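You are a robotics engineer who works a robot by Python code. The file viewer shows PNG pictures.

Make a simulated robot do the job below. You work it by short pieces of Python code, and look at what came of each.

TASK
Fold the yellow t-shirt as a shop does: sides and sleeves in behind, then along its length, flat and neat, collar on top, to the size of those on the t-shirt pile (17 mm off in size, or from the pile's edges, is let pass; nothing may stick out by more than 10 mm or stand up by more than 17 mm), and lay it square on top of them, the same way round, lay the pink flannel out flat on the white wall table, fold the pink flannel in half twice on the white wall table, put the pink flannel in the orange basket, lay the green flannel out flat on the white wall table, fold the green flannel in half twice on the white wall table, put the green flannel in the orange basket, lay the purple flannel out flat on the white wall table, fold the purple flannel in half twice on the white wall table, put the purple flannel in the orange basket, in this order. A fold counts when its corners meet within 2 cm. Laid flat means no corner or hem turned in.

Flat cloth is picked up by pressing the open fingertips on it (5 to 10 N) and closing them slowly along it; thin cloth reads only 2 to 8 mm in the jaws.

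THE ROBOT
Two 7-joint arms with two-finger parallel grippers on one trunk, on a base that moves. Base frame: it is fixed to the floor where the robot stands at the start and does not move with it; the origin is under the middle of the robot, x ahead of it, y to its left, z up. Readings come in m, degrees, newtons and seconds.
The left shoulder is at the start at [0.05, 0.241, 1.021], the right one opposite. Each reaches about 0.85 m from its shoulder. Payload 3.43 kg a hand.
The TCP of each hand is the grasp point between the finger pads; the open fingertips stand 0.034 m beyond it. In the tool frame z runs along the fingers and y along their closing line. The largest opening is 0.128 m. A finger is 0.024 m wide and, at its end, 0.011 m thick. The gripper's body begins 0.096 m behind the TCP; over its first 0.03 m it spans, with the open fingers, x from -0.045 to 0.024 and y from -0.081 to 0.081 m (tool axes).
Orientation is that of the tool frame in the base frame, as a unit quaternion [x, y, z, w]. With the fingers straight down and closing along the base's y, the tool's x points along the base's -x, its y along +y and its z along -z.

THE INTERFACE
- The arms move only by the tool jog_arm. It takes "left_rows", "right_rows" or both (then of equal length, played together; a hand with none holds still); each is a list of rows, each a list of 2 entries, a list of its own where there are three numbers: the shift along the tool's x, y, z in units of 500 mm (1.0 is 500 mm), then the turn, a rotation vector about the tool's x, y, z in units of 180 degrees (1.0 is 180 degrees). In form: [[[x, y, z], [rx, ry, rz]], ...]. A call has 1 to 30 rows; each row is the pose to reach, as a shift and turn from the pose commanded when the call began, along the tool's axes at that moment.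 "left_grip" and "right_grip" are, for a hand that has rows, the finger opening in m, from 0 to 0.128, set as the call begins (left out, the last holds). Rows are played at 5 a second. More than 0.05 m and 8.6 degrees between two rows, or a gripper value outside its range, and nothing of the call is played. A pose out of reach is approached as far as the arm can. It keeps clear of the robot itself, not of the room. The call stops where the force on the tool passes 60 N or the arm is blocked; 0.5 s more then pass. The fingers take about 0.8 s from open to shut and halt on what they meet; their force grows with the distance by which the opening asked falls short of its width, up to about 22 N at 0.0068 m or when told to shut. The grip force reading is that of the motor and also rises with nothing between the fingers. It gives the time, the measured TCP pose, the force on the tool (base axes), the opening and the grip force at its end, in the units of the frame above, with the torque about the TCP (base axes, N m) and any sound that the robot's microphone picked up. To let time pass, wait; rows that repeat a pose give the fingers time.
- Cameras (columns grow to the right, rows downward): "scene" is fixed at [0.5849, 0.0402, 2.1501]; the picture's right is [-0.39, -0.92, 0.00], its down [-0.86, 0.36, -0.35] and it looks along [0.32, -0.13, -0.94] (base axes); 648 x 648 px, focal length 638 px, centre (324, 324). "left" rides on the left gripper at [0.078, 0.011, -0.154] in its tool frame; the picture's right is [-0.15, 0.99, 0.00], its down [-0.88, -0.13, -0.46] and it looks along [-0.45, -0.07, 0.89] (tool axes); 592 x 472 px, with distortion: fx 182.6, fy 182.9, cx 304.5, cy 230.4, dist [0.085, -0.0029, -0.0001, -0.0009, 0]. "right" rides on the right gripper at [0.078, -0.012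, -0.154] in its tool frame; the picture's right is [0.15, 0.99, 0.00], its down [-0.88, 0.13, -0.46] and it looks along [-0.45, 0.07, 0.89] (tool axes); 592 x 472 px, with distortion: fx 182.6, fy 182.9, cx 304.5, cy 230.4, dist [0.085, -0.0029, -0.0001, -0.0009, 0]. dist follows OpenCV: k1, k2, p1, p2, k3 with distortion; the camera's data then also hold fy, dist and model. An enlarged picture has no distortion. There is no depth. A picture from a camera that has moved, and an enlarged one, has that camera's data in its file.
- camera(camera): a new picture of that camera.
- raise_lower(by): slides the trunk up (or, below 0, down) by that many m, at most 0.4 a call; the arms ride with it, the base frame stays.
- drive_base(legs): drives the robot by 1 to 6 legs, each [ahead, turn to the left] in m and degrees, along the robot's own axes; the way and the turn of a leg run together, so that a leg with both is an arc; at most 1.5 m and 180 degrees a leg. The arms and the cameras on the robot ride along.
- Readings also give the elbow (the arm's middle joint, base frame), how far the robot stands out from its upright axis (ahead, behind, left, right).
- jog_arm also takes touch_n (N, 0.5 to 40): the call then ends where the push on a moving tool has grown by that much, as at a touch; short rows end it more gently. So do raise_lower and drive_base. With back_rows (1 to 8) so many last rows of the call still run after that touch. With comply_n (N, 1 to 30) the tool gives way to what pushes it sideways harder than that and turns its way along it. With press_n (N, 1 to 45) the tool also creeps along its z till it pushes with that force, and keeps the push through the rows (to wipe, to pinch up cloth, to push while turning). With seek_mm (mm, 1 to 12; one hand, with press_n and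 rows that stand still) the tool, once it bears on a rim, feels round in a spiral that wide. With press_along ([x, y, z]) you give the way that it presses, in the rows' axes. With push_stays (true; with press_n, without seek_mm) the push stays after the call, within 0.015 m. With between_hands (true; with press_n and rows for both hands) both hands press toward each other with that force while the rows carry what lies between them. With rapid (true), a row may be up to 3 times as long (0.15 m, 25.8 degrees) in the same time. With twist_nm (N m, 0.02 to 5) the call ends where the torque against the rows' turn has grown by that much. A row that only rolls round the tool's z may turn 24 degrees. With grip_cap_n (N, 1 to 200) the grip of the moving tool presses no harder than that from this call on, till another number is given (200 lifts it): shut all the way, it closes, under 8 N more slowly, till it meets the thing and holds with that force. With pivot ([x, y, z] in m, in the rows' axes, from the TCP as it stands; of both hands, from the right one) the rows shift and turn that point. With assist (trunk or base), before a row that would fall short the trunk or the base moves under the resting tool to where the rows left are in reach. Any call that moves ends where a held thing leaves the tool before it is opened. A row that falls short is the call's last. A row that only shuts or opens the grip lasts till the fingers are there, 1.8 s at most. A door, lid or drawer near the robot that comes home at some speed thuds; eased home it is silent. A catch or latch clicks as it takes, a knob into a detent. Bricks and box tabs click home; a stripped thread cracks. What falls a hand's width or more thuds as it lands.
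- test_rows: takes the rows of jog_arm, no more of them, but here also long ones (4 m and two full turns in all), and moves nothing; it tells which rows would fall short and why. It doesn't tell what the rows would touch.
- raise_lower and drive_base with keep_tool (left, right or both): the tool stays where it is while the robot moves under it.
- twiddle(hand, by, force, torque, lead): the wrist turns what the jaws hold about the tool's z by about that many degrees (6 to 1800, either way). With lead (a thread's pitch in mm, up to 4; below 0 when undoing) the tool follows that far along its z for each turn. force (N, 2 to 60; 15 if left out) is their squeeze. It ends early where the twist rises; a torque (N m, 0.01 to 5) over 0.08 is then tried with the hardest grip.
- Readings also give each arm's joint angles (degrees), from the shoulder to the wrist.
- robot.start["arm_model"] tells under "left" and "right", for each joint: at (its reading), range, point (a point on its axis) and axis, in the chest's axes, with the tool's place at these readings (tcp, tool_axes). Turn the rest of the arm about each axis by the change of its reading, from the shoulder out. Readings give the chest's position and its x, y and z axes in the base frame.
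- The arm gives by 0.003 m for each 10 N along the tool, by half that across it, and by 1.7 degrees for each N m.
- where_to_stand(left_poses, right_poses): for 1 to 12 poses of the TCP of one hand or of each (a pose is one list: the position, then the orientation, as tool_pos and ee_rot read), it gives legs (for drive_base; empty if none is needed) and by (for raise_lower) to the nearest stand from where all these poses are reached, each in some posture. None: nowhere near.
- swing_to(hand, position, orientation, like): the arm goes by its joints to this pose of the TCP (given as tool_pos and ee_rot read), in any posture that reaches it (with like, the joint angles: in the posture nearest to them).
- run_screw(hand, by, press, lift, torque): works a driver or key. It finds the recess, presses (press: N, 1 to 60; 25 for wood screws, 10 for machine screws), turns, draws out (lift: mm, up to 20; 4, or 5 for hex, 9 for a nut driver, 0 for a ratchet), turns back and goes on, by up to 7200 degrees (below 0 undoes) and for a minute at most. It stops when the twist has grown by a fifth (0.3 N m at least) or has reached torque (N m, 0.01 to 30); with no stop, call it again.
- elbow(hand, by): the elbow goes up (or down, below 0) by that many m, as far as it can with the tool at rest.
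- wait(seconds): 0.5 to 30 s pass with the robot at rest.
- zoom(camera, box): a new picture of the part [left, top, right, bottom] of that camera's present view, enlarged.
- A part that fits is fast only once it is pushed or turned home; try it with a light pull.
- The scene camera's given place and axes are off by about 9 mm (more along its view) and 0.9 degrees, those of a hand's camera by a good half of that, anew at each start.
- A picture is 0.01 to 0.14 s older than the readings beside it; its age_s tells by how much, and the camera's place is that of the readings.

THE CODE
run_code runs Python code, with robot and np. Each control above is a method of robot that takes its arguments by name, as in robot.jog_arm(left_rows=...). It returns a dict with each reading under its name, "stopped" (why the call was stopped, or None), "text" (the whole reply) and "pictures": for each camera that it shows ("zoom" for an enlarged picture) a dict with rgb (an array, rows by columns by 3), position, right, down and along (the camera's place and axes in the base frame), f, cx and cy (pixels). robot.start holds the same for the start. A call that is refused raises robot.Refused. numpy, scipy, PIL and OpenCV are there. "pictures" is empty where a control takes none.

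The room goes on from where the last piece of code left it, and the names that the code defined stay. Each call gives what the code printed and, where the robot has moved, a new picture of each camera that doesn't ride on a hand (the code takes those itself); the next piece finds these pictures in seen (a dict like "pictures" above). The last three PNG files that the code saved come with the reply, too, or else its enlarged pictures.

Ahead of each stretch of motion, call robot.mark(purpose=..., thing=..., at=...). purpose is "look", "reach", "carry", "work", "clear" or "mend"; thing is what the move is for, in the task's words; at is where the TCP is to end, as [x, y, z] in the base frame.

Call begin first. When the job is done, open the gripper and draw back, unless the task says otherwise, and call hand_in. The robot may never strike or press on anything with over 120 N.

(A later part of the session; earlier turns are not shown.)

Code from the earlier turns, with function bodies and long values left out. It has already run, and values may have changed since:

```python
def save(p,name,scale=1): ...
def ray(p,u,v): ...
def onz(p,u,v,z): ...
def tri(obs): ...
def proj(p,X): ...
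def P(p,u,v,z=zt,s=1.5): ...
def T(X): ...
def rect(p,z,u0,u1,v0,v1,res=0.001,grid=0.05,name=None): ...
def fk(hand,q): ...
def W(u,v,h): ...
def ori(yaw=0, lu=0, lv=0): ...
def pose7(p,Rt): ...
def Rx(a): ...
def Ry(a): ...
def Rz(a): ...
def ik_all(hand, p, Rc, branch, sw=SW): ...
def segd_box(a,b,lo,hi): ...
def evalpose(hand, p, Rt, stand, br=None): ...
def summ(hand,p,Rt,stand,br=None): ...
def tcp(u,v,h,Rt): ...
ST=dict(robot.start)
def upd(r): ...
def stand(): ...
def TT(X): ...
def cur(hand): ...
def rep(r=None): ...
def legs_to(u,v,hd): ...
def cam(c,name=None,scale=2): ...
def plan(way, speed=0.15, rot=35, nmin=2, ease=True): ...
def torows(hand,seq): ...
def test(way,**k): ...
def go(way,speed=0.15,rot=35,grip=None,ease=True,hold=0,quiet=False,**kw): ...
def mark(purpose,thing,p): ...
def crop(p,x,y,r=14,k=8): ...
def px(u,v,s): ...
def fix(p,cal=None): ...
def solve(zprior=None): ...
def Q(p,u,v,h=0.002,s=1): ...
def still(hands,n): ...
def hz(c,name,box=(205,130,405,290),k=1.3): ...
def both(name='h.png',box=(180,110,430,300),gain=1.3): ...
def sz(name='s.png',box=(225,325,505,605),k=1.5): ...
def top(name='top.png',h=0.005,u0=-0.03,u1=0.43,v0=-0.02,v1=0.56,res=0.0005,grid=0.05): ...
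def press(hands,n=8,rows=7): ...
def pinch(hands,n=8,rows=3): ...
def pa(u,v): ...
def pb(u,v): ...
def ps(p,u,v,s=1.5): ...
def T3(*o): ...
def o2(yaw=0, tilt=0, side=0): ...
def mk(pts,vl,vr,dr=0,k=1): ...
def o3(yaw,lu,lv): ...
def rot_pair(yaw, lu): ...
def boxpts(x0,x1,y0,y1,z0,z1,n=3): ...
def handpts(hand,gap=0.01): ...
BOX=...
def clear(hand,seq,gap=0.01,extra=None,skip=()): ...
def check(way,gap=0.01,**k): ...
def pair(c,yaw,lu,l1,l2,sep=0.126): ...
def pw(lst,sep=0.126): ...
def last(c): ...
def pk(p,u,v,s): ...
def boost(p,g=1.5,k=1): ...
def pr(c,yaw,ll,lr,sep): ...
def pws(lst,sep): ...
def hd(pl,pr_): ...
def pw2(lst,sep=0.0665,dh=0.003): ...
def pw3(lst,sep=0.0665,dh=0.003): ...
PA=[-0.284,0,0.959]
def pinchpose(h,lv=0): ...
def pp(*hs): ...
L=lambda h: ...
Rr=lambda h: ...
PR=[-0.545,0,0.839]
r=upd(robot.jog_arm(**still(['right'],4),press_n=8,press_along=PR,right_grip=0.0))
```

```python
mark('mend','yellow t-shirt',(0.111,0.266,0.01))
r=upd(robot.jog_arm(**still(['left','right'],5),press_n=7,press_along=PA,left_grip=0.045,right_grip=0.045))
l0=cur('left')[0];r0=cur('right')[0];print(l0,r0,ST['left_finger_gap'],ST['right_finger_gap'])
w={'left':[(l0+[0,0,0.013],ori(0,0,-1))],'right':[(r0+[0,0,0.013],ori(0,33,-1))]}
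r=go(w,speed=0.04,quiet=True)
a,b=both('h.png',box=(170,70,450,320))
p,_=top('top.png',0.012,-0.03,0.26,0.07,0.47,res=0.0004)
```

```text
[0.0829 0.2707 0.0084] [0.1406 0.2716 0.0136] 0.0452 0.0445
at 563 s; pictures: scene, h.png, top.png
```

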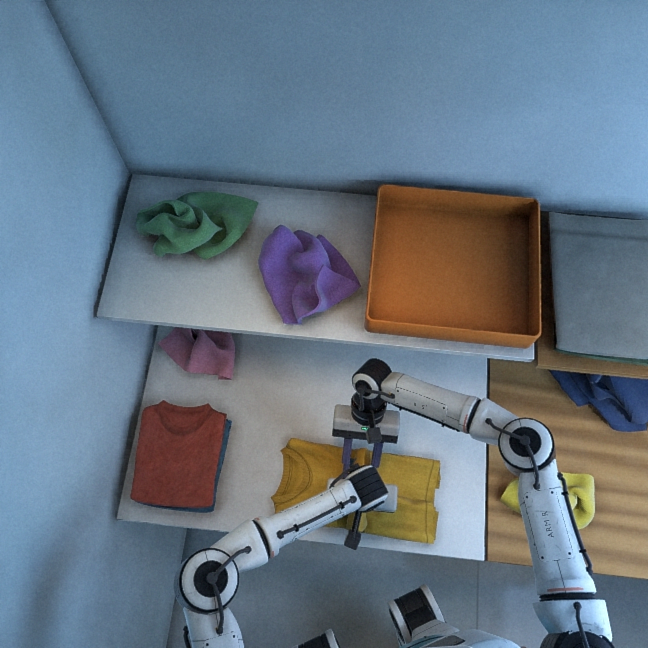

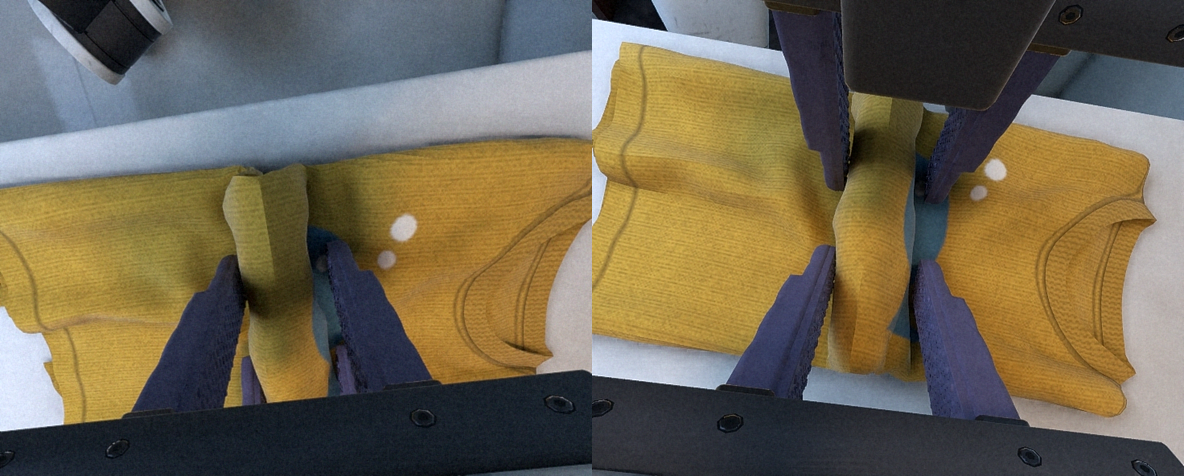

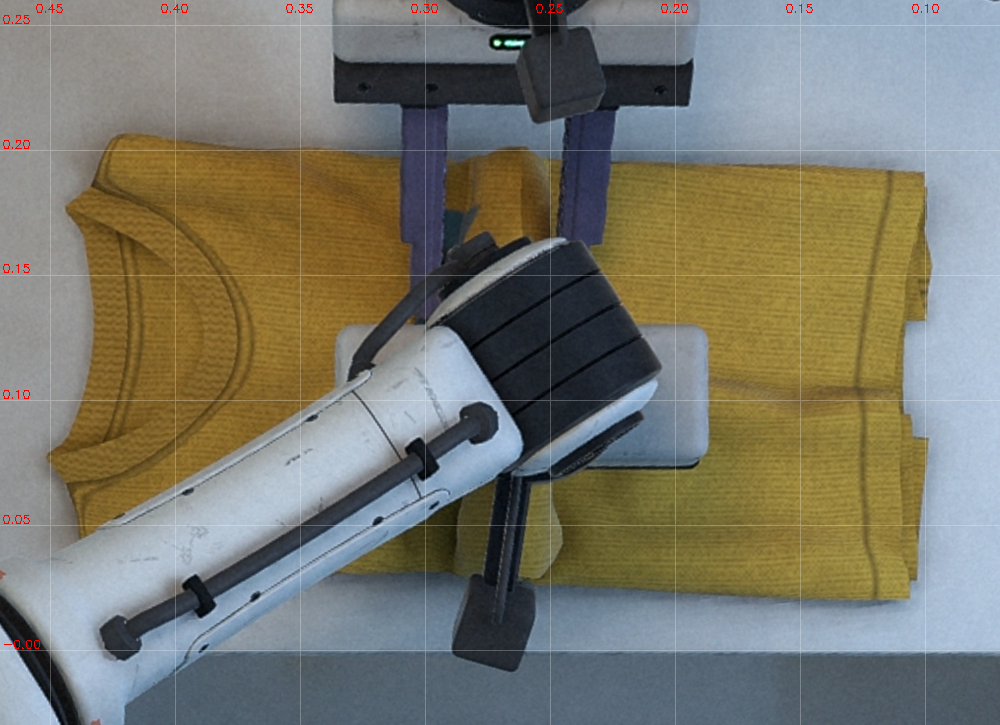

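```python
def two(lv_,rv_,h): return {'left':[(np.array([0.083,lv_,h]),ori(0,0,-0.5))],'right':[(np.array([0.141,rv_,h+0.005]),ori(0,33,-0.5))]}
r=go(two(0.2671,0.2644,0.021),speed=0.01,grip={'left':0.054,'right':0.051},hold=2,quiet=True)
r=go(two(0.2671,0.2644,0.0125),speed=0.04,quiet=True)
r=upd(robot.jog_arm(**still(['left','right'],6),press_n=8,press_along=PA));rep(r)
r=upd(robot.jog_arm(**still(['left','right'],4),press_n=8,press_along=PA,left_grip=0.0,right_grip=0.0));rep(r)
a,b=both('h.png',box=(170,70,450,320))
p,_=top('top.png',0.012,-0.03,0.26,0.07,0.47,res=0.0004)
```

```text
stopped: None t 568.1 {'left_mean force': [0.02, 1.07, 4.76], 'right_mean force': [0.59, -0.05, 5.69], "left joints allow a turn about the tool's z of": [220.0, -120.0], "right joints allow a turn about the tool's z of": [300.0, -50.0], 'stops so far': 1}
stand [-0.303  0.138 29.5    1.143] out [0.63, 0.28, 0.3, 0.42]
left tip [0.0843 0.2661 0.0093] z [-0.    0.01 -1.  ] x [-1.  0.  0.] gap 0.0536 gf 0.0 F [-0.2  0.8  5.4] el [-0.09  0.49  0.38] q [  90   -4 -110   82   92  -71   56]
right tip [0.1398 0.2654 0.0136] z [-0.54  0.02 -0.84] x [-0.84  0.    0.54] gap 0.0506 gf 0.1 F [ 0.1 -0.4  7.6] el [0.16 0.01 0.34] q [  83   23 -107   62  -55   83 -119]
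stopped: None t 570.4 {'left_mean force': [1.24, 1.88, 8.42], 'right_mean force': [0.58, 1.66, 8.86], "left joints allow a turn about the tool's z of": [220.0, -120.0], "right joints allow a turn about the tool's z of": [300.0, -50.0], 'stops so far': 1}
stand [-0.303  0.138 29.5    1.143] out [0.63, 0.28, 0.3, 0.41]
left tip [0.0853 0.267  0.0089] z [ 0.    0.01 -1.  ] x [-1.  0. -0.] gap 0.0085 gf 20.7 F [-0.4  2.1  8.7] el [-0.09  0.49  0.38] q [  90   -4 -110   82   92  -71   56]
right tip [0.1385 0.2659 0.0137] z [-0.55  0.02 -0.84] x [-0.84 -0.    0.55] gap 0.0085 gf 22.0 F [ 1.6  2.  10. ] el [0.16 0.01 0.34] q [  83   23 -107   61  -55   83 -119]
at 570 s; pictures: scene, h.png, top.png
```

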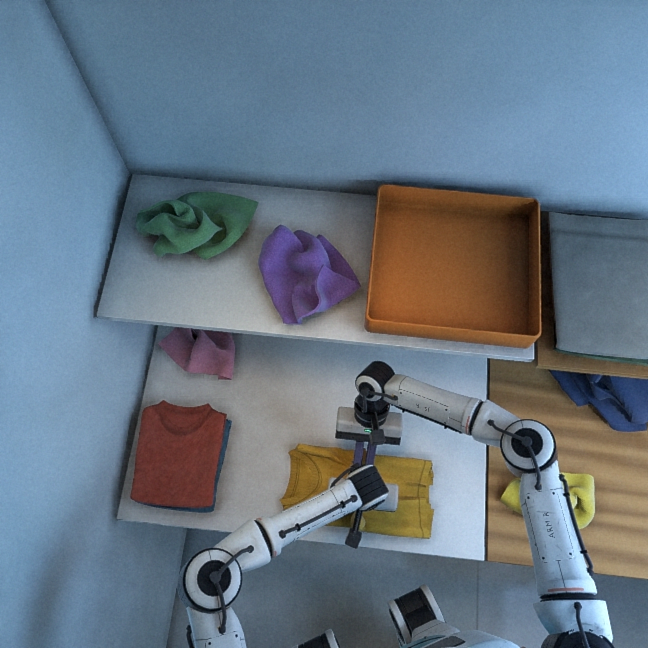

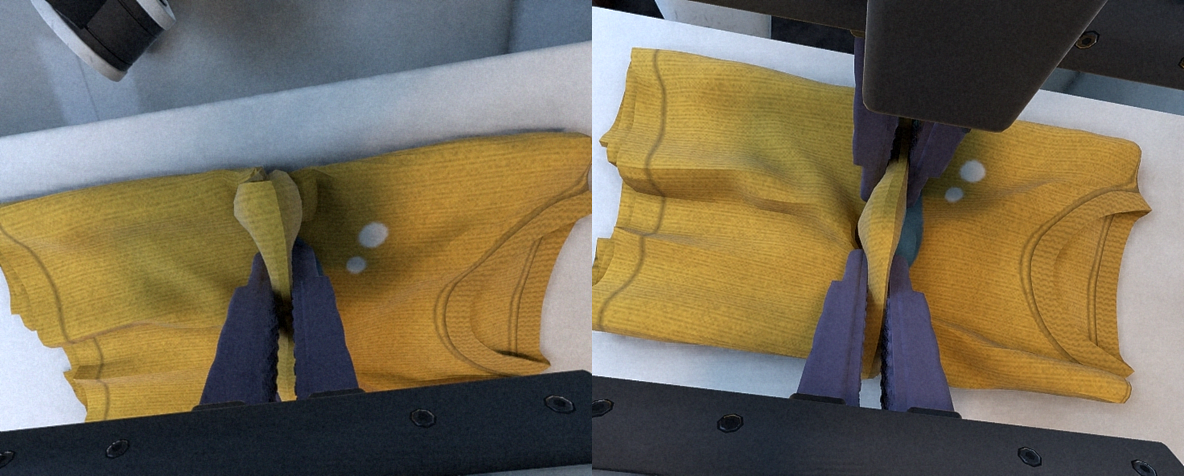

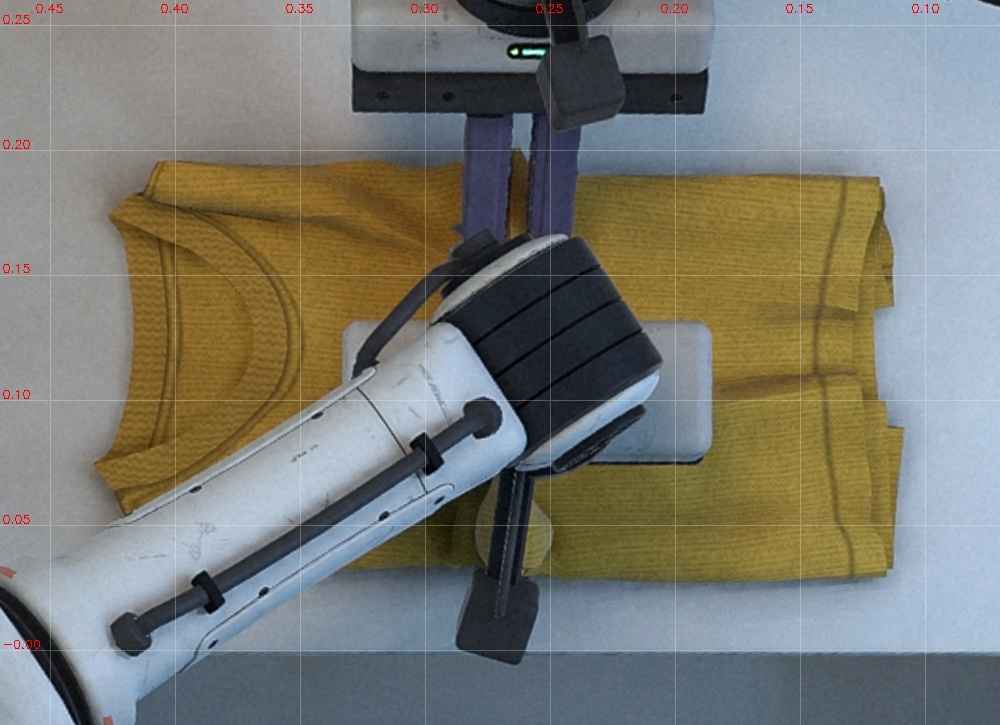

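```python
SEP=0.0545;DH=0.005
def P3(lst): return pw3([(c,yaw,lu,th,l1,l1+33) for c,yaw,lu,th,l1 in lst],sep=SEP,dh=DH)
w=P3([((0.109,0.2665,0.035),0,0,0,0),((0.098,0.2665,0.062),-2,0,-4,-4),((0.094,0.267,0.1),-7,0,-5,-5),((0.094,0.27,0.145),-13,0,-5,-5),((0.097,0.285,0.195),-26,0,-3,-3),((0.115,0.33,0.21),-48,-3,0,0),((0.15,0.39,0.21),-70,-7,0,0),((0.19,0.44,0.21),-90,-12,0,0)])
if check(w):
    mark('carry','yellow t-shirt',(0.1,0.653,0.065))
    r=go(w,speed=0.09,rot=28,hold=3)
a=hz('left',None,(210,90,400,280));b=hz('right',None,(200,110,390,300))
boost(a,1.6,1.4).save('a.png');boost(b,1.4,1.4).save('b.png')
s=sz(None,(200,360,360,520));boost(s,1.3,1.3).save('s.png')
```

```text
left {}
right {'shelf': (0.017, 'wrist', 3), 'basket': (0.037, 'wrist', 4)}
hands 0.027 0 of 18
18 rows; every row is in reach
stopped: None t 576.4 {'left_mean force': [0.75, 2.19, 1.39], 'right_mean force': [-1.8, 1.87, -0.27], "left joints allow a turn about the tool's z of": [100.0, -240.0], "right joints allow a turn about the tool's z of": [180.0, -180.0], 'stops so far': 1}
stand [-0.303  0.138 29.5    1.142] out [0.63, 0.28, 0.36, 0.42]
left tip [0.1911 0.4673 0.2038] z [ 0.2  -0.   -0.98] x [ 0.  1. -0.] gap 0.0083 gf 19.7 F [-0.2  2.5  1.4] el [-0.14  0.57  0.44] q [100  15 -91  68  94 -84 -66]
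right tip [0.1888 0.4131 0.2073] z [ 0.17  0.54 -0.82] x [-0.11  0.84  0.53] gap 0.0079 gf 20.8 F [-2.2  1.1 -0.7] el [ 0.13 -0.02  0.53] q [ 122   24 -123  100  -81   38   10]
at 577 s; pictures: scene, a.png, b.png, s.png
```

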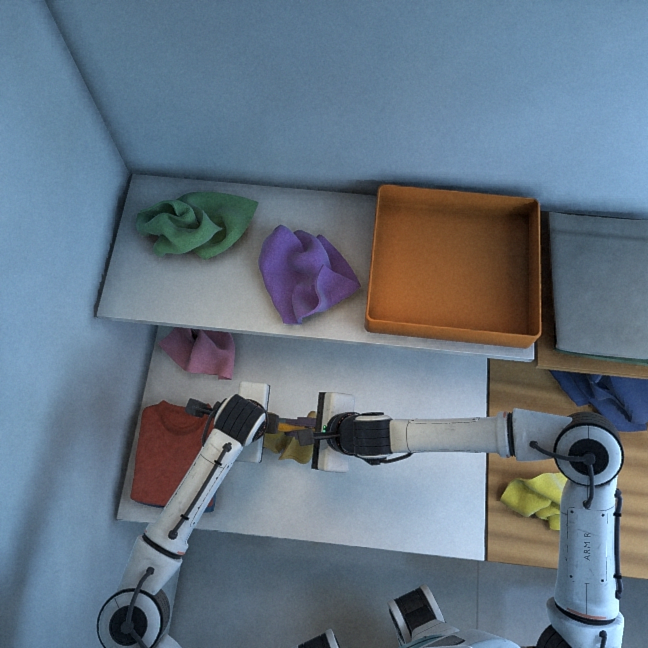

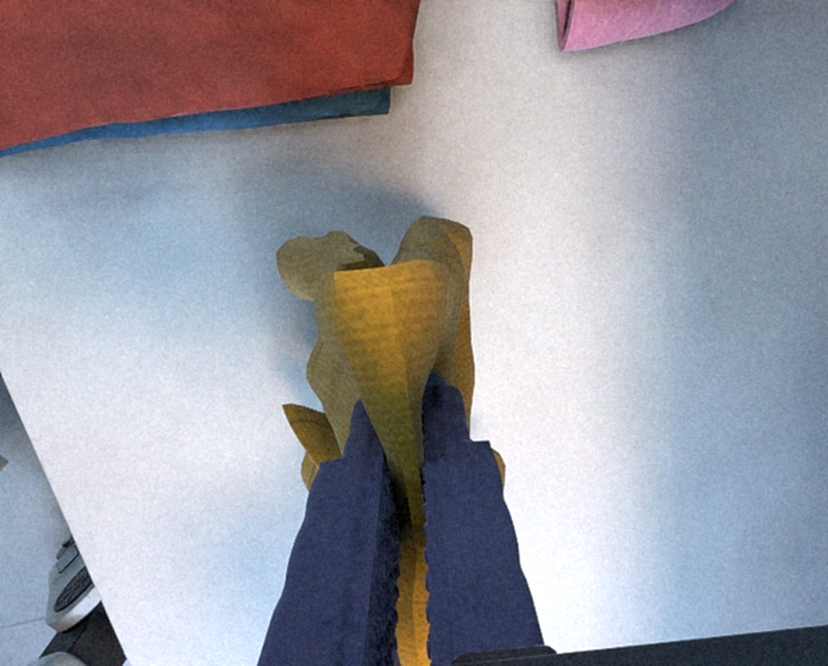

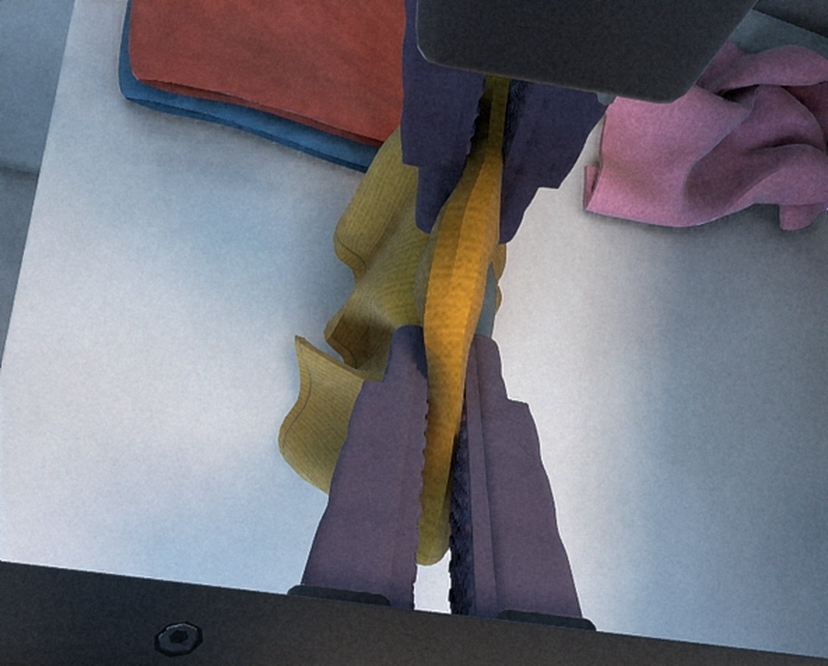

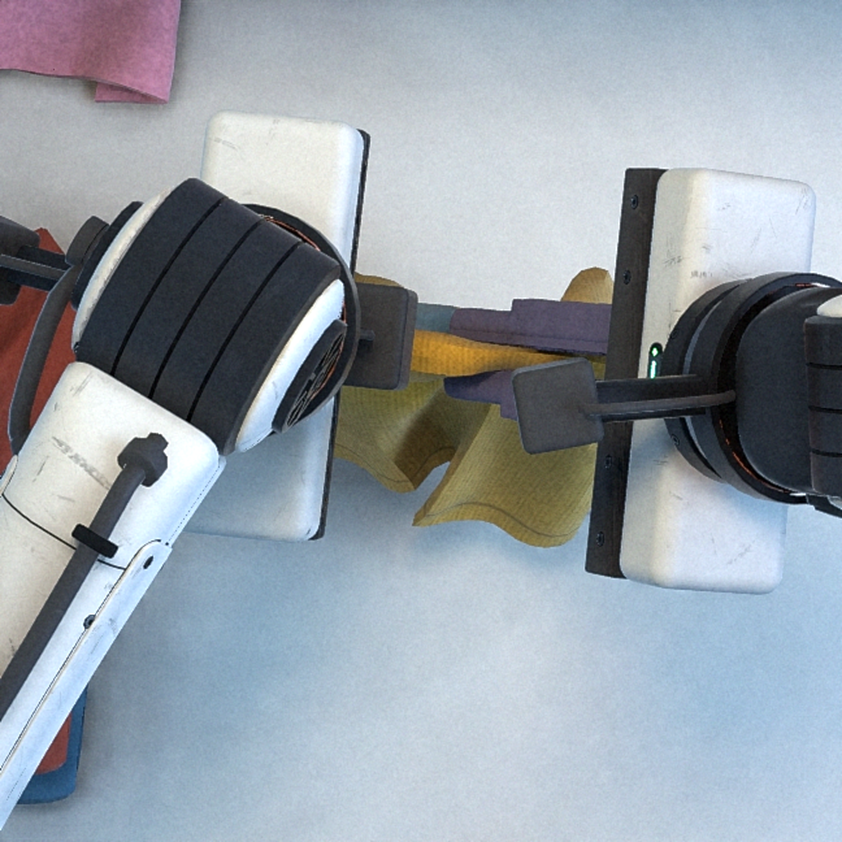

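```python
import inspect
print(stand(), cur('left'), cur('right'))
both('both.png',[150,60,450,400]) if False else None
p=robot.camera(camera='scene')['pictures']['scene']
from PIL import Image
Image.fromarray(p['rgb']).resize((1296,1296)).save('scene.png')
pl=robot.camera(camera='left')['pictures']['left']; pr=robot.camera(camera='right')['pictures']['right']
Image.fromarray(np.hstack([pl['rgb'],pr['rgb']])).resize((1776,708)).save('hands.png')
```

```text
(np.float64(-0.3026536670077041), np.float64(0.1378801795472152), np.float64(29.50015256890703), 1.1424) (array([0.1911, 0.4673, 0.2038]), array([[ 0.0037,  0.9795,  0.2013],
       [ 1.    , -0.0031, -0.0031],
       [-0.0025,  0.2014, -0.9795]])) (array([0.1888, 0.4131, 0.2073]), array([[-0.1117,  0.9785,  0.1735],
       [ 0.8412,  0.0001,  0.5408],
       [ 0.5291,  0.2063, -0.8231]]))
at 577 s; pictures: scene.png, hands.png
```

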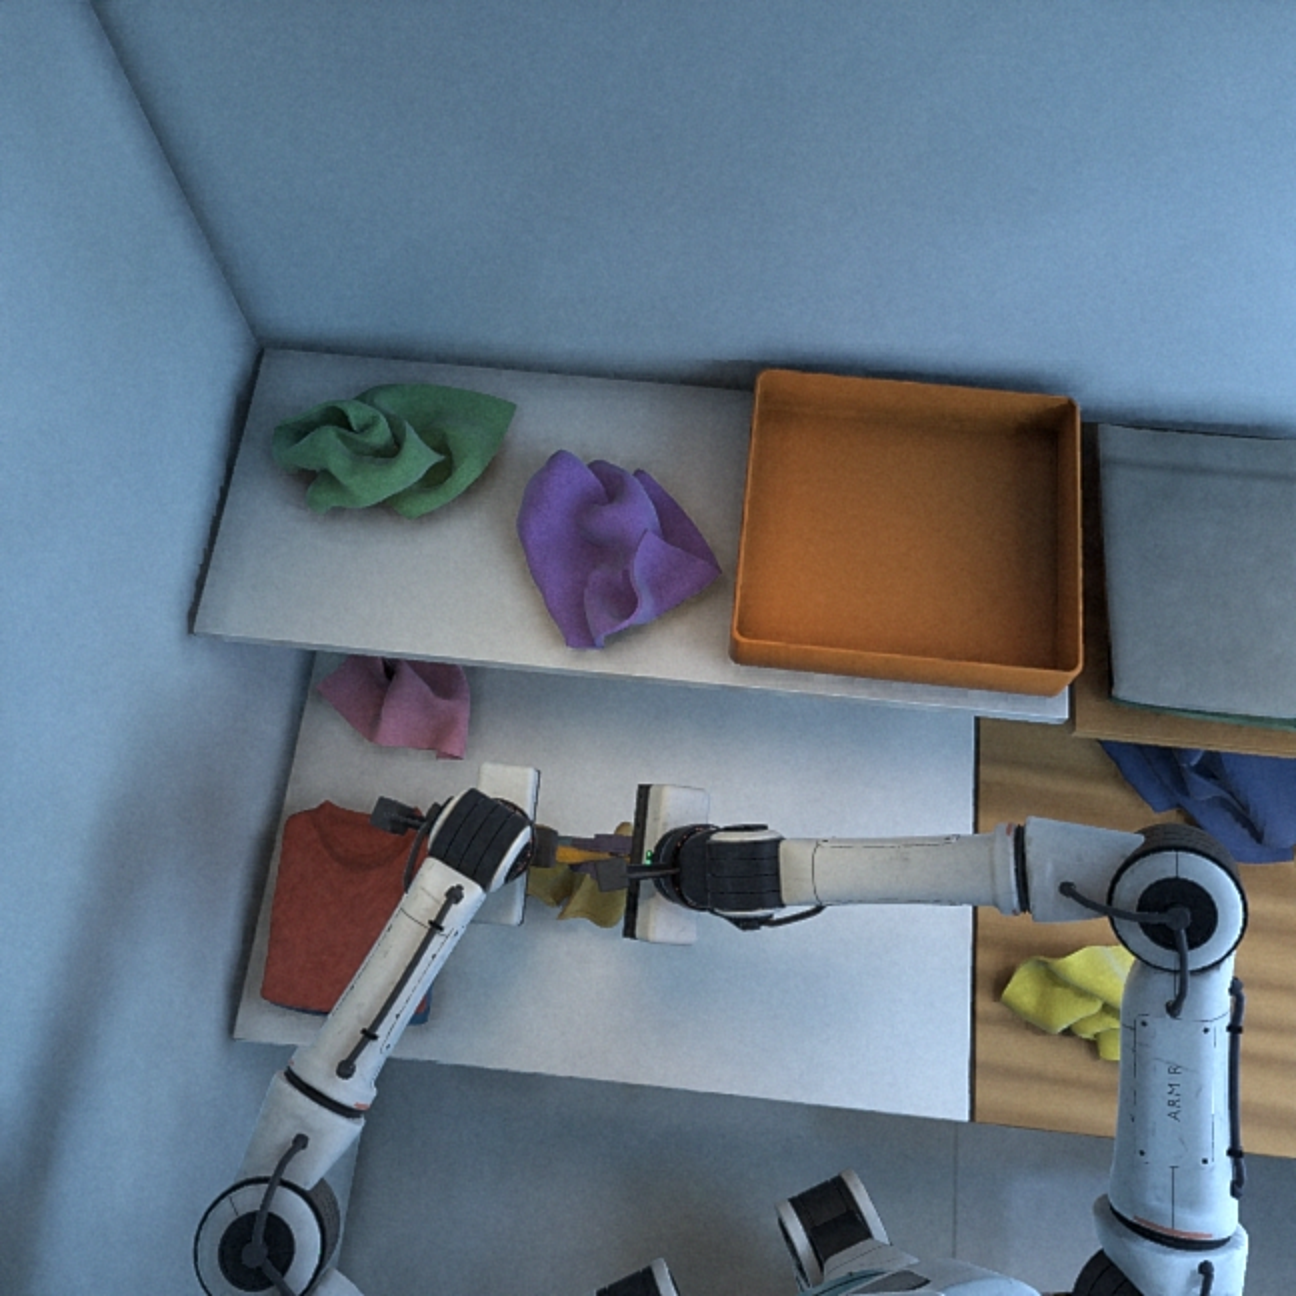

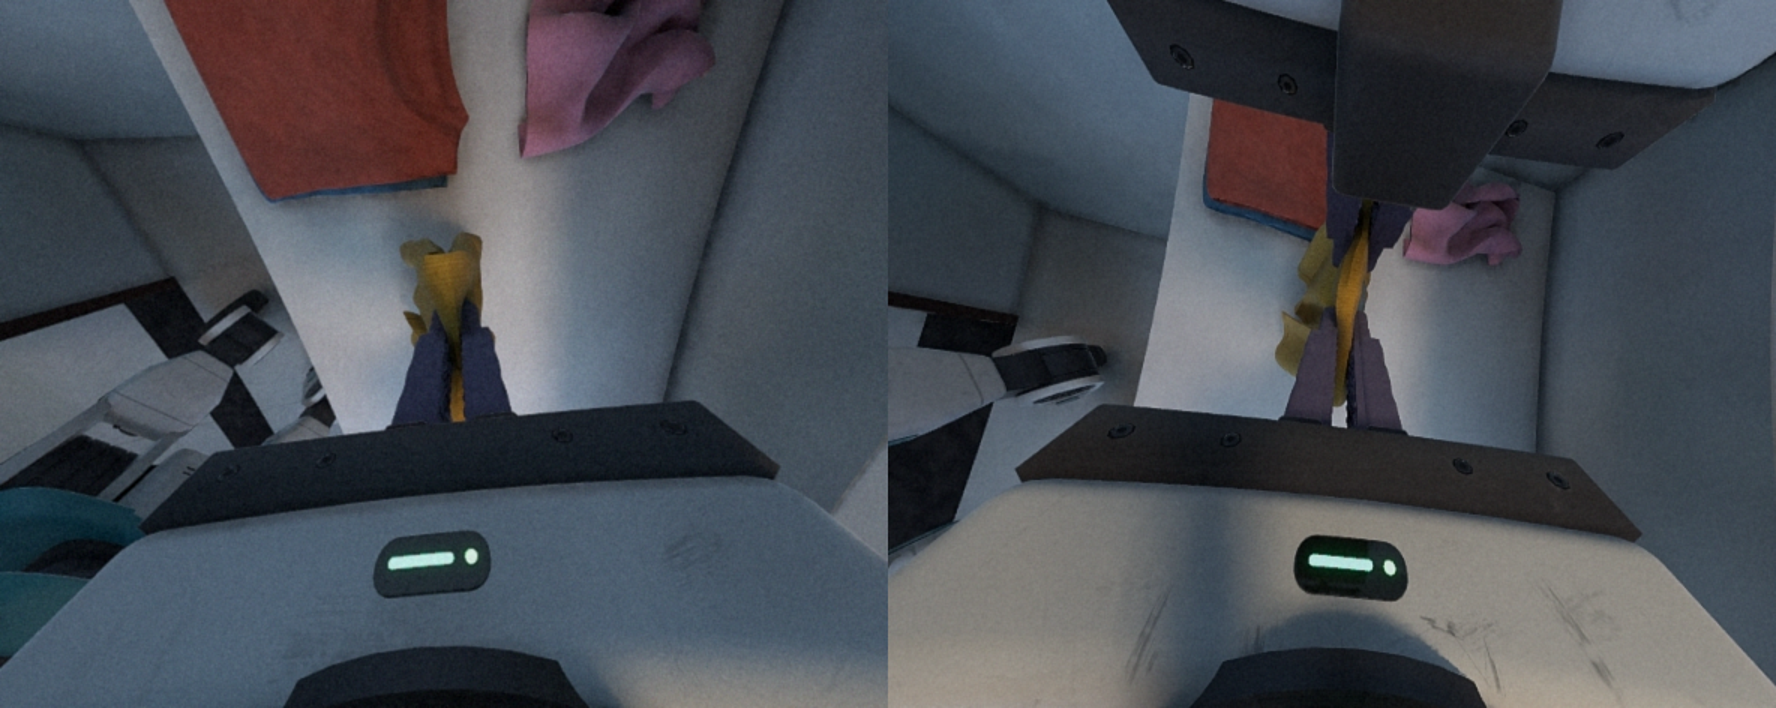

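```python
a,b=both('h.png',(220,110,380,290),1.6)
p=sz('sz.png',(250,395,335,480),1) if False else robot.zoom(camera='scene',box=[245,390,335,480])['pictures']['zoom']
boost(p,1.5,1).save('sz.png')
print(p['rgb'].shape)
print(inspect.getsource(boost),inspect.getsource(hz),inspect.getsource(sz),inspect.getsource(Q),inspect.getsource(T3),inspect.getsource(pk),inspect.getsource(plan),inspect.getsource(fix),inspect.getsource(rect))
print(BOX)
```

```text
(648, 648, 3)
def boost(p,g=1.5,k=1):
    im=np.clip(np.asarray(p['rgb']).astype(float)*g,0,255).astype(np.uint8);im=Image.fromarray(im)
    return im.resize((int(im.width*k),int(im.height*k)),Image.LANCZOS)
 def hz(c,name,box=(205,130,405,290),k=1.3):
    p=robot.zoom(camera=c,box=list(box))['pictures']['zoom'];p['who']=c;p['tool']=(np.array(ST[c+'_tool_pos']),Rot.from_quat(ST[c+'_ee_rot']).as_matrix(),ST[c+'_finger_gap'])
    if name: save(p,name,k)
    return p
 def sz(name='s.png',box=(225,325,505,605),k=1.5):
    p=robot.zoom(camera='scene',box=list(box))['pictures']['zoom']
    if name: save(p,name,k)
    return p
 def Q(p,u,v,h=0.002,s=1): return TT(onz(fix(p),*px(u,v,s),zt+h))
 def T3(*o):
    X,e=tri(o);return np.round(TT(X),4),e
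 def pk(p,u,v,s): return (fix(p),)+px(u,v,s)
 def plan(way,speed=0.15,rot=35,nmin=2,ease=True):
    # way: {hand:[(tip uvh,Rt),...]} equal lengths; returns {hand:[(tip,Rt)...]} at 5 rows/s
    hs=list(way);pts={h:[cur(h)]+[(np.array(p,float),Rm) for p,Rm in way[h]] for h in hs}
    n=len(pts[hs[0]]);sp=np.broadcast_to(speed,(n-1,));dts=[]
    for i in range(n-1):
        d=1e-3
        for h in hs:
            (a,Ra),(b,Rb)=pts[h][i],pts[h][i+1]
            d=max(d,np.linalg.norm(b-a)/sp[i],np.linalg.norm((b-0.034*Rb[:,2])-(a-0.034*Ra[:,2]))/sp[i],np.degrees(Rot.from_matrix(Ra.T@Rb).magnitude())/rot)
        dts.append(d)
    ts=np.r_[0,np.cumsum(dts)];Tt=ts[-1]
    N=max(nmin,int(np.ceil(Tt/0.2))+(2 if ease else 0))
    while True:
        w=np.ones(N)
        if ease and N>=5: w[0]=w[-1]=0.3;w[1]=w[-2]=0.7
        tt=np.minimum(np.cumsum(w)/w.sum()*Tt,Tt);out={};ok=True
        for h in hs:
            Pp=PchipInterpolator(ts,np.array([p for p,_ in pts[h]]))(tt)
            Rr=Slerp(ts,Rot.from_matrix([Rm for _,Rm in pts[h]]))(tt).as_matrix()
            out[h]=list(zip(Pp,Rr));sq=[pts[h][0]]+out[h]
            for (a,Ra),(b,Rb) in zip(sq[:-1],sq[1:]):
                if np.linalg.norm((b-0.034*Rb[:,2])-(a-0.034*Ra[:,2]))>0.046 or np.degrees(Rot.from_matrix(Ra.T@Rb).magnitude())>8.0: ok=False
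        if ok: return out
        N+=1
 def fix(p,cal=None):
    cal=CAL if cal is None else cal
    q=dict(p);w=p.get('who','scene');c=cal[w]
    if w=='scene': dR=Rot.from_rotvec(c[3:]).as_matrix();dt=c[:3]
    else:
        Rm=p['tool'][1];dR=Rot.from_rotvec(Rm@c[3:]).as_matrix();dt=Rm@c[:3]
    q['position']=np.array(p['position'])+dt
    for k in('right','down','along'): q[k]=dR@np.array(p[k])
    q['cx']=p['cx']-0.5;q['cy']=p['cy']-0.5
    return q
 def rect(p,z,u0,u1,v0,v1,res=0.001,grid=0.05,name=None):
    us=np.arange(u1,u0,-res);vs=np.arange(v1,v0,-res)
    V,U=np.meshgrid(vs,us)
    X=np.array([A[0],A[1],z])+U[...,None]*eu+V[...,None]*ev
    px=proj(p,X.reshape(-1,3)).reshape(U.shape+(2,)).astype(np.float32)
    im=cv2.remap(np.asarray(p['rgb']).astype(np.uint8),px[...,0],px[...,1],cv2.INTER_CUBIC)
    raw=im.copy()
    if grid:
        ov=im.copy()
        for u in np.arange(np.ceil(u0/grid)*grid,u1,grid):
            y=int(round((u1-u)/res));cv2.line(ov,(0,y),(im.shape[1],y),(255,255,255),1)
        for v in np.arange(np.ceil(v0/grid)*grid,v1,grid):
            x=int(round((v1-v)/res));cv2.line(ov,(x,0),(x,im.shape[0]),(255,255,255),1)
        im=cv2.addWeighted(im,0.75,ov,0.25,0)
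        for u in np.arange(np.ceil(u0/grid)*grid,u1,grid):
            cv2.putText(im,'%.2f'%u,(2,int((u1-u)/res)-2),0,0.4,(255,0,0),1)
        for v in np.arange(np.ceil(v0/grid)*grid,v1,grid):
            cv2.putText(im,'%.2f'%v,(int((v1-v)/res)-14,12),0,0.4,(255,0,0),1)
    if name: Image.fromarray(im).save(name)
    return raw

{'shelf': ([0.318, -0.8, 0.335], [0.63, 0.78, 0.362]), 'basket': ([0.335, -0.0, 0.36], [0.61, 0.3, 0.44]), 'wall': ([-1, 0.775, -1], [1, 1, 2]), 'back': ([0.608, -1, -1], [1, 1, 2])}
at 577 s; pictures: h.png, sz.png
```

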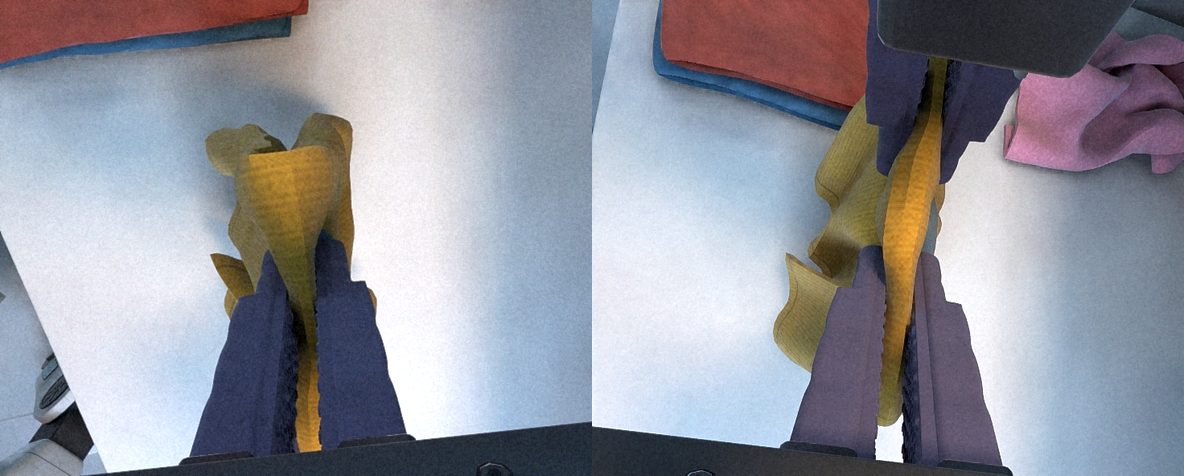

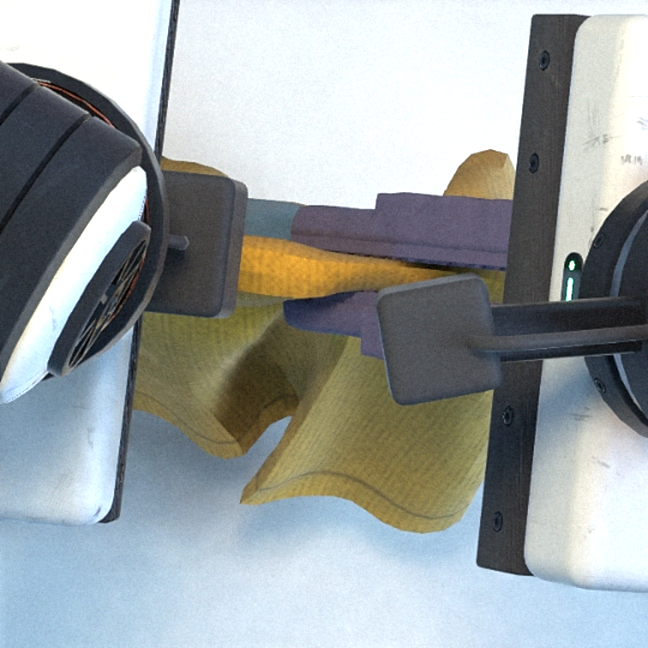

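```python
SEP=0.0575
pathA=[((0.225,0.54,0.228),-90,-21,2,2),((0.268,0.635,0.222),-90,-33,4,5),((0.306,0.649,0.19),-90,-46,4,6),((0.312,0.650,0.155),-90,-43,4,6)]
pathB=[((0.26,0.651,0.15),-90,-31,3,6),((0.215,0.652,0.145),-90,-25,2,6),((0.18,0.652,0.13),-90,-24,1,6)]
pathC=[((0.14,0.6525,0.10),-90,-28,0,6),((0.103,0.6525,0.068),-90,-33,0,6)]
print(check(P3(pathA)))
print(check(P3(pathA+pathB+pathC)) if False else '')
pl=plan(P3(pathA+pathB+pathC))
for h in pl: print(h,clear(h,pl[h]))
for e in pathA+pathB+pathC:
    w=P3([e])
    for h in w:
        p,Rm=w[h][0];print(h,np.round(p,3),summ(h,tcp(*p,Rm),Rm,stand()))
```

```text
left {'shelf': (0.041, 'body', 10), 'wall': (0.016, 'cam', 12)}
right {'shelf': (0.022, 'body', 8)}
hands 0.026 0 of 13
13 rows; every row is in reach
True

left {'shelf': (0.041, 'body', 10), 'wall': (0.013, 'cam', 16)}
right {'shelf': (0.021, 'body', 8)}
left [0.226 0.569 0.227] sw -24..144 q@59 [ 84  16 -57  60  63 -93 -82] el [-0.15  0.58  0.37] wall(min sw) 0.29 wall 0.13 shelf 0.18
right [0.224 0.511 0.229] sw 18..150 q@59 [  77    8  -60   79 -129   78   -6] el [0.14 0.08 0.32] wall(min sw) 0.57 wall 0.63 shelf 0.13
left [0.268 0.664 0.222] sw -54..141 q@59 [ 84  20 -58  50  63 -75 -94] el [-0.16  0.6   0.36] wall(min sw) 0.28 wall 0.11 shelf 0.17
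right [0.268 0.606 0.222] sw 29..150 q@59 [  79   -8  -63   51 -140   61  -16] el [0.09 0.15 0.34] wall(min sw) 0.54 wall 0.56 shelf 0.12
left [0.306 0.678 0.19 ] sw -54..141 q@59 [ 75  22 -57  53  60 -56 -93] el [-0.18  0.6   0.32] wall(min sw) 0.28 wall 0.11 shelf 0.15
right [0.306 0.62  0.19 ] sw 48..150 q@59 [  75  -10  -66   44 -154   49  -17] el [0.08 0.16 0.31] wall(min sw) 0.54 wall 0.55 shelf 0.11
left [0.312 0.679 0.155] sw -59..141 q@59 [ 75  18 -58  45  61 -55 -97] el [-0.16  0.59  0.32] wall(min sw) 0.27 wall 0.12 shelf 0.14
right [0.312 0.621 0.155] sw 45..147 q@59 [  74  -12  -67   37 -150   43  -19] el [0.07 0.17 0.31] wall(min sw) 0.54 wall 0.54 shelf 0.10
left [0.261 0.68  0.149] sw -59..141 q@59 [ 77  20 -58  48  60 -70 -96] el [-0.17  0.6   0.33] wall(min sw) 0.28 wall 0.11 shelf 0.15
right [0.259 0.622 0.151] sw 29..150 q@59 [  74  -11  -67   44 -140   51  -16] el [0.08 0.16 0.31] wall(min sw) 0.53 wall 0.55 shelf 0.11
left [0.216 0.681 0.144] sw -51..141 q@59 [ 75  25 -57  57  59 -79 -94] el [-0.19  0.61  0.32] wall(min sw) 0.28 wall 0.10 shelf 0.17
right [0.214 0.623 0.146] sw 27..150 q@59 [  73  -10  -67   50 -138   56  -10] el [0.08 0.16 0.3 ] wall(min sw) 0.53 wall 0.55 shelf 0.14
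left [0.181 0.681 0.128] sw -45..138 q@59 [ 70  31 -54  67  58 -81 -91] el [-0.22  0.63  0.3 ] wall(min sw) 0.29 wall 0.08 shelf 0.20
right [0.179 0.623 0.132] sw 29..150 q@59 [  70  -10  -69   57 -141   58   -4] el [0.08 0.16 0.29] wall(min sw) 0.54 wall 0.55 shelf 0.17
left [0.141 0.681 0.098] sw -42..132 q@59 [ 59  39 -49  82  56 -77 -87] el [-0.28  0.64  0.27] wall(min sw) 0.30 wall 0.07 shelf 0.25
right [0.139 0.624 0.102] sw 45..141 q@59 [  66  -11  -74   63 -152   60    4] el [0.06 0.15 0.27] wall(min sw) 0.55 wall 0.56 shelf 0.21
left [0.104 0.681 0.066] sw -39..129 q@59 [ 44  46 -41  93  53 -70 -87] el [-0.34  0.64  0.23] wall(min sw) 0.32 wall 0.07 shelf 0.31
right [0.102 0.624 0.07 ] sw 63..126 q@63 [  62  -13  -81   65 -161   61   13] el [0.05 0.16 0.25] wall(min sw) 0.55 wall 0.55 shelf 0.23
at 577 s; pictures: scene
```

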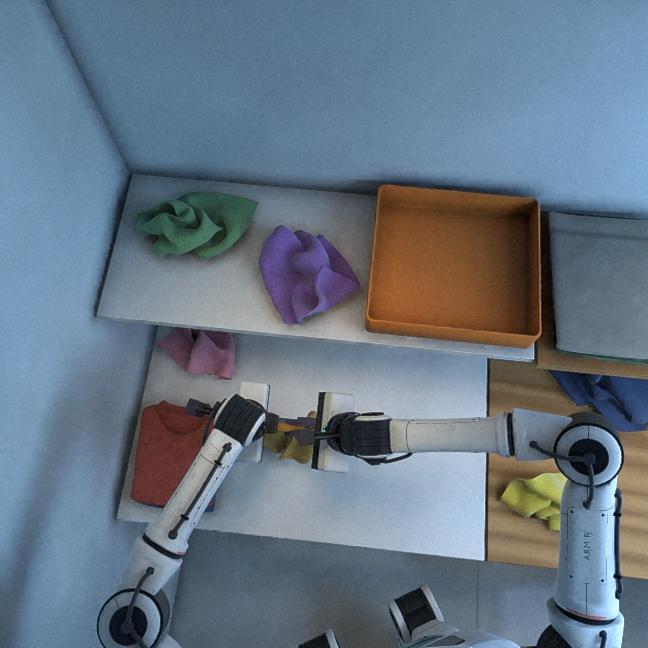

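```python
mark('carry','yellow t-shirt',(0.312,0.65,0.155))
r=go(P3(pathA),speed=[0.1,0.1,0.08,0.05],rot=25)
a,b=both('h.png',(190,100,410,300),1.6)
p=robot.zoom(camera='scene',box=[110,330,290,510])['pictures']['zoom'];boost(p,1.5,1.3).save('sz.png')
```

```text
stopped: None t 581.6 {"left joints allow a turn about the tool's z of": [80.0, -260.0], "right joints allow a turn about the tool's z of": [200.0, -170.0], 'stops so far': 1}
stand [-0.303  0.138 29.5    1.143] out [0.81, 0.28, 0.4, 0.3]
left tip [0.3119 0.6784 0.1545] z [ 0.68  0.11 -0.72] x [-0.07  0.99  0.08] gap 0.0081 gf 20.3 F [0.7 2.4 0.7] el [-0.17  0.61  0.37] q [ 86  23 -89  47  84 -44 -90]
right tip [0.3129 0.6208 0.1555] z [ 0.53  0.63 -0.57] x [-0.43  0.78  0.46] gap 0.0079 gf 20.2 F [-2.4  1.8  0.1] el [0.08 0.17 0.38] q [  91  -12 -117   38 -113   30    2]
at 582 s; pictures: scene, h.png, sz.png
```

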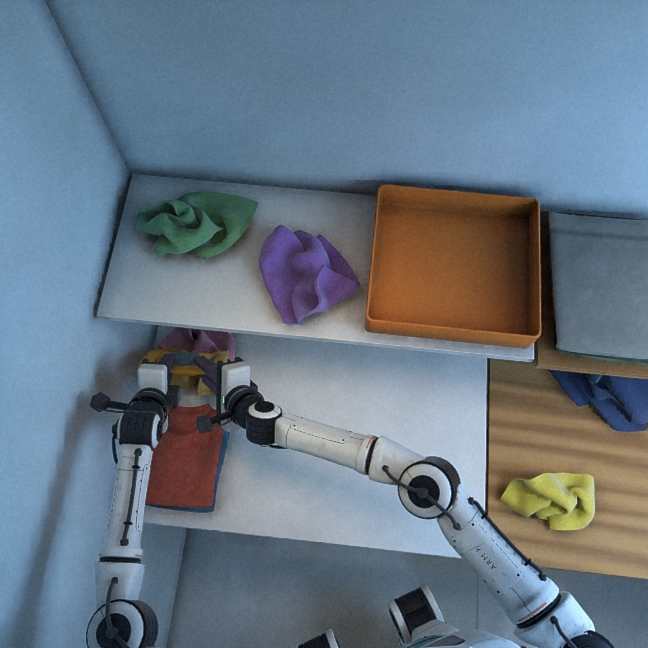

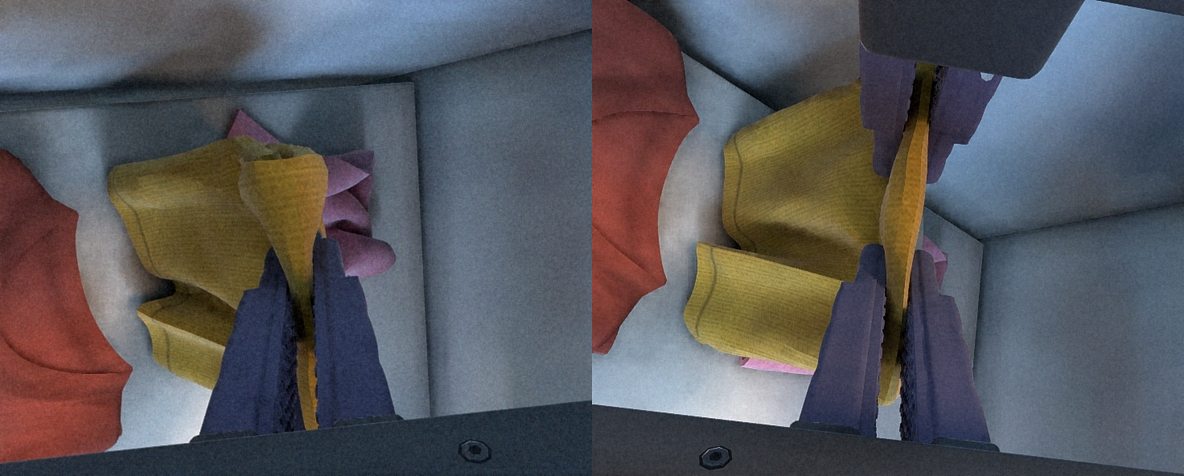

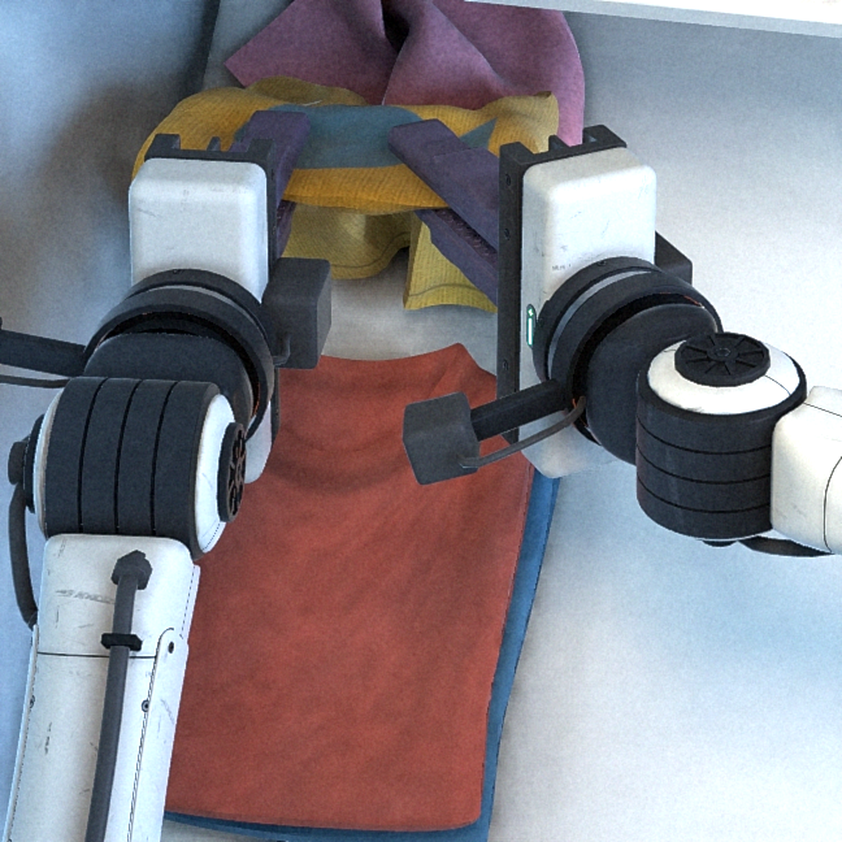

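```python
mark('carry','yellow t-shirt',(0.18,0.652,0.13))
r=go(P3(pathB),speed=0.06,rot=20)
a,b=both('h.png',(190,90,450,310),1.6)
p=robot.zoom(camera='scene',box=[110,330,290,510])['pictures']['zoom'];boost(p,1.5,1.3).save('sz.png')
```

```text
stopped: None t 585.1 {"left joints allow a turn about the tool's z of": [80.0, -260.0], "right joints allow a turn about the tool's z of": [180.0, -190.0], 'stops so far': 1}
stand [-0.303  0.138 29.5    1.142] out [0.7, 0.28, 0.47, 0.3]
left tip [0.1811 0.6807 0.1288] z [ 0.4   0.1  -0.91] x [-0.05  0.99  0.09] gap 0.0081 gf 19.6 F [-0.4  2.5  1.3] el [-0.23  0.65  0.39] q [ 91  36 -94  68  84 -64 -84]
right tip [0.1782 0.6237 0.1314] z [ 0.32  0.63 -0.71] x [-0.26  0.78  0.57] gap 0.0079 gf 20.0 F [-2.4  1.5  1.1] el [0.09 0.16 0.4 ] q [  94  -10 -112   58 -109   39   16]
at 585 s; pictures: scene, h.png, sz.png
```

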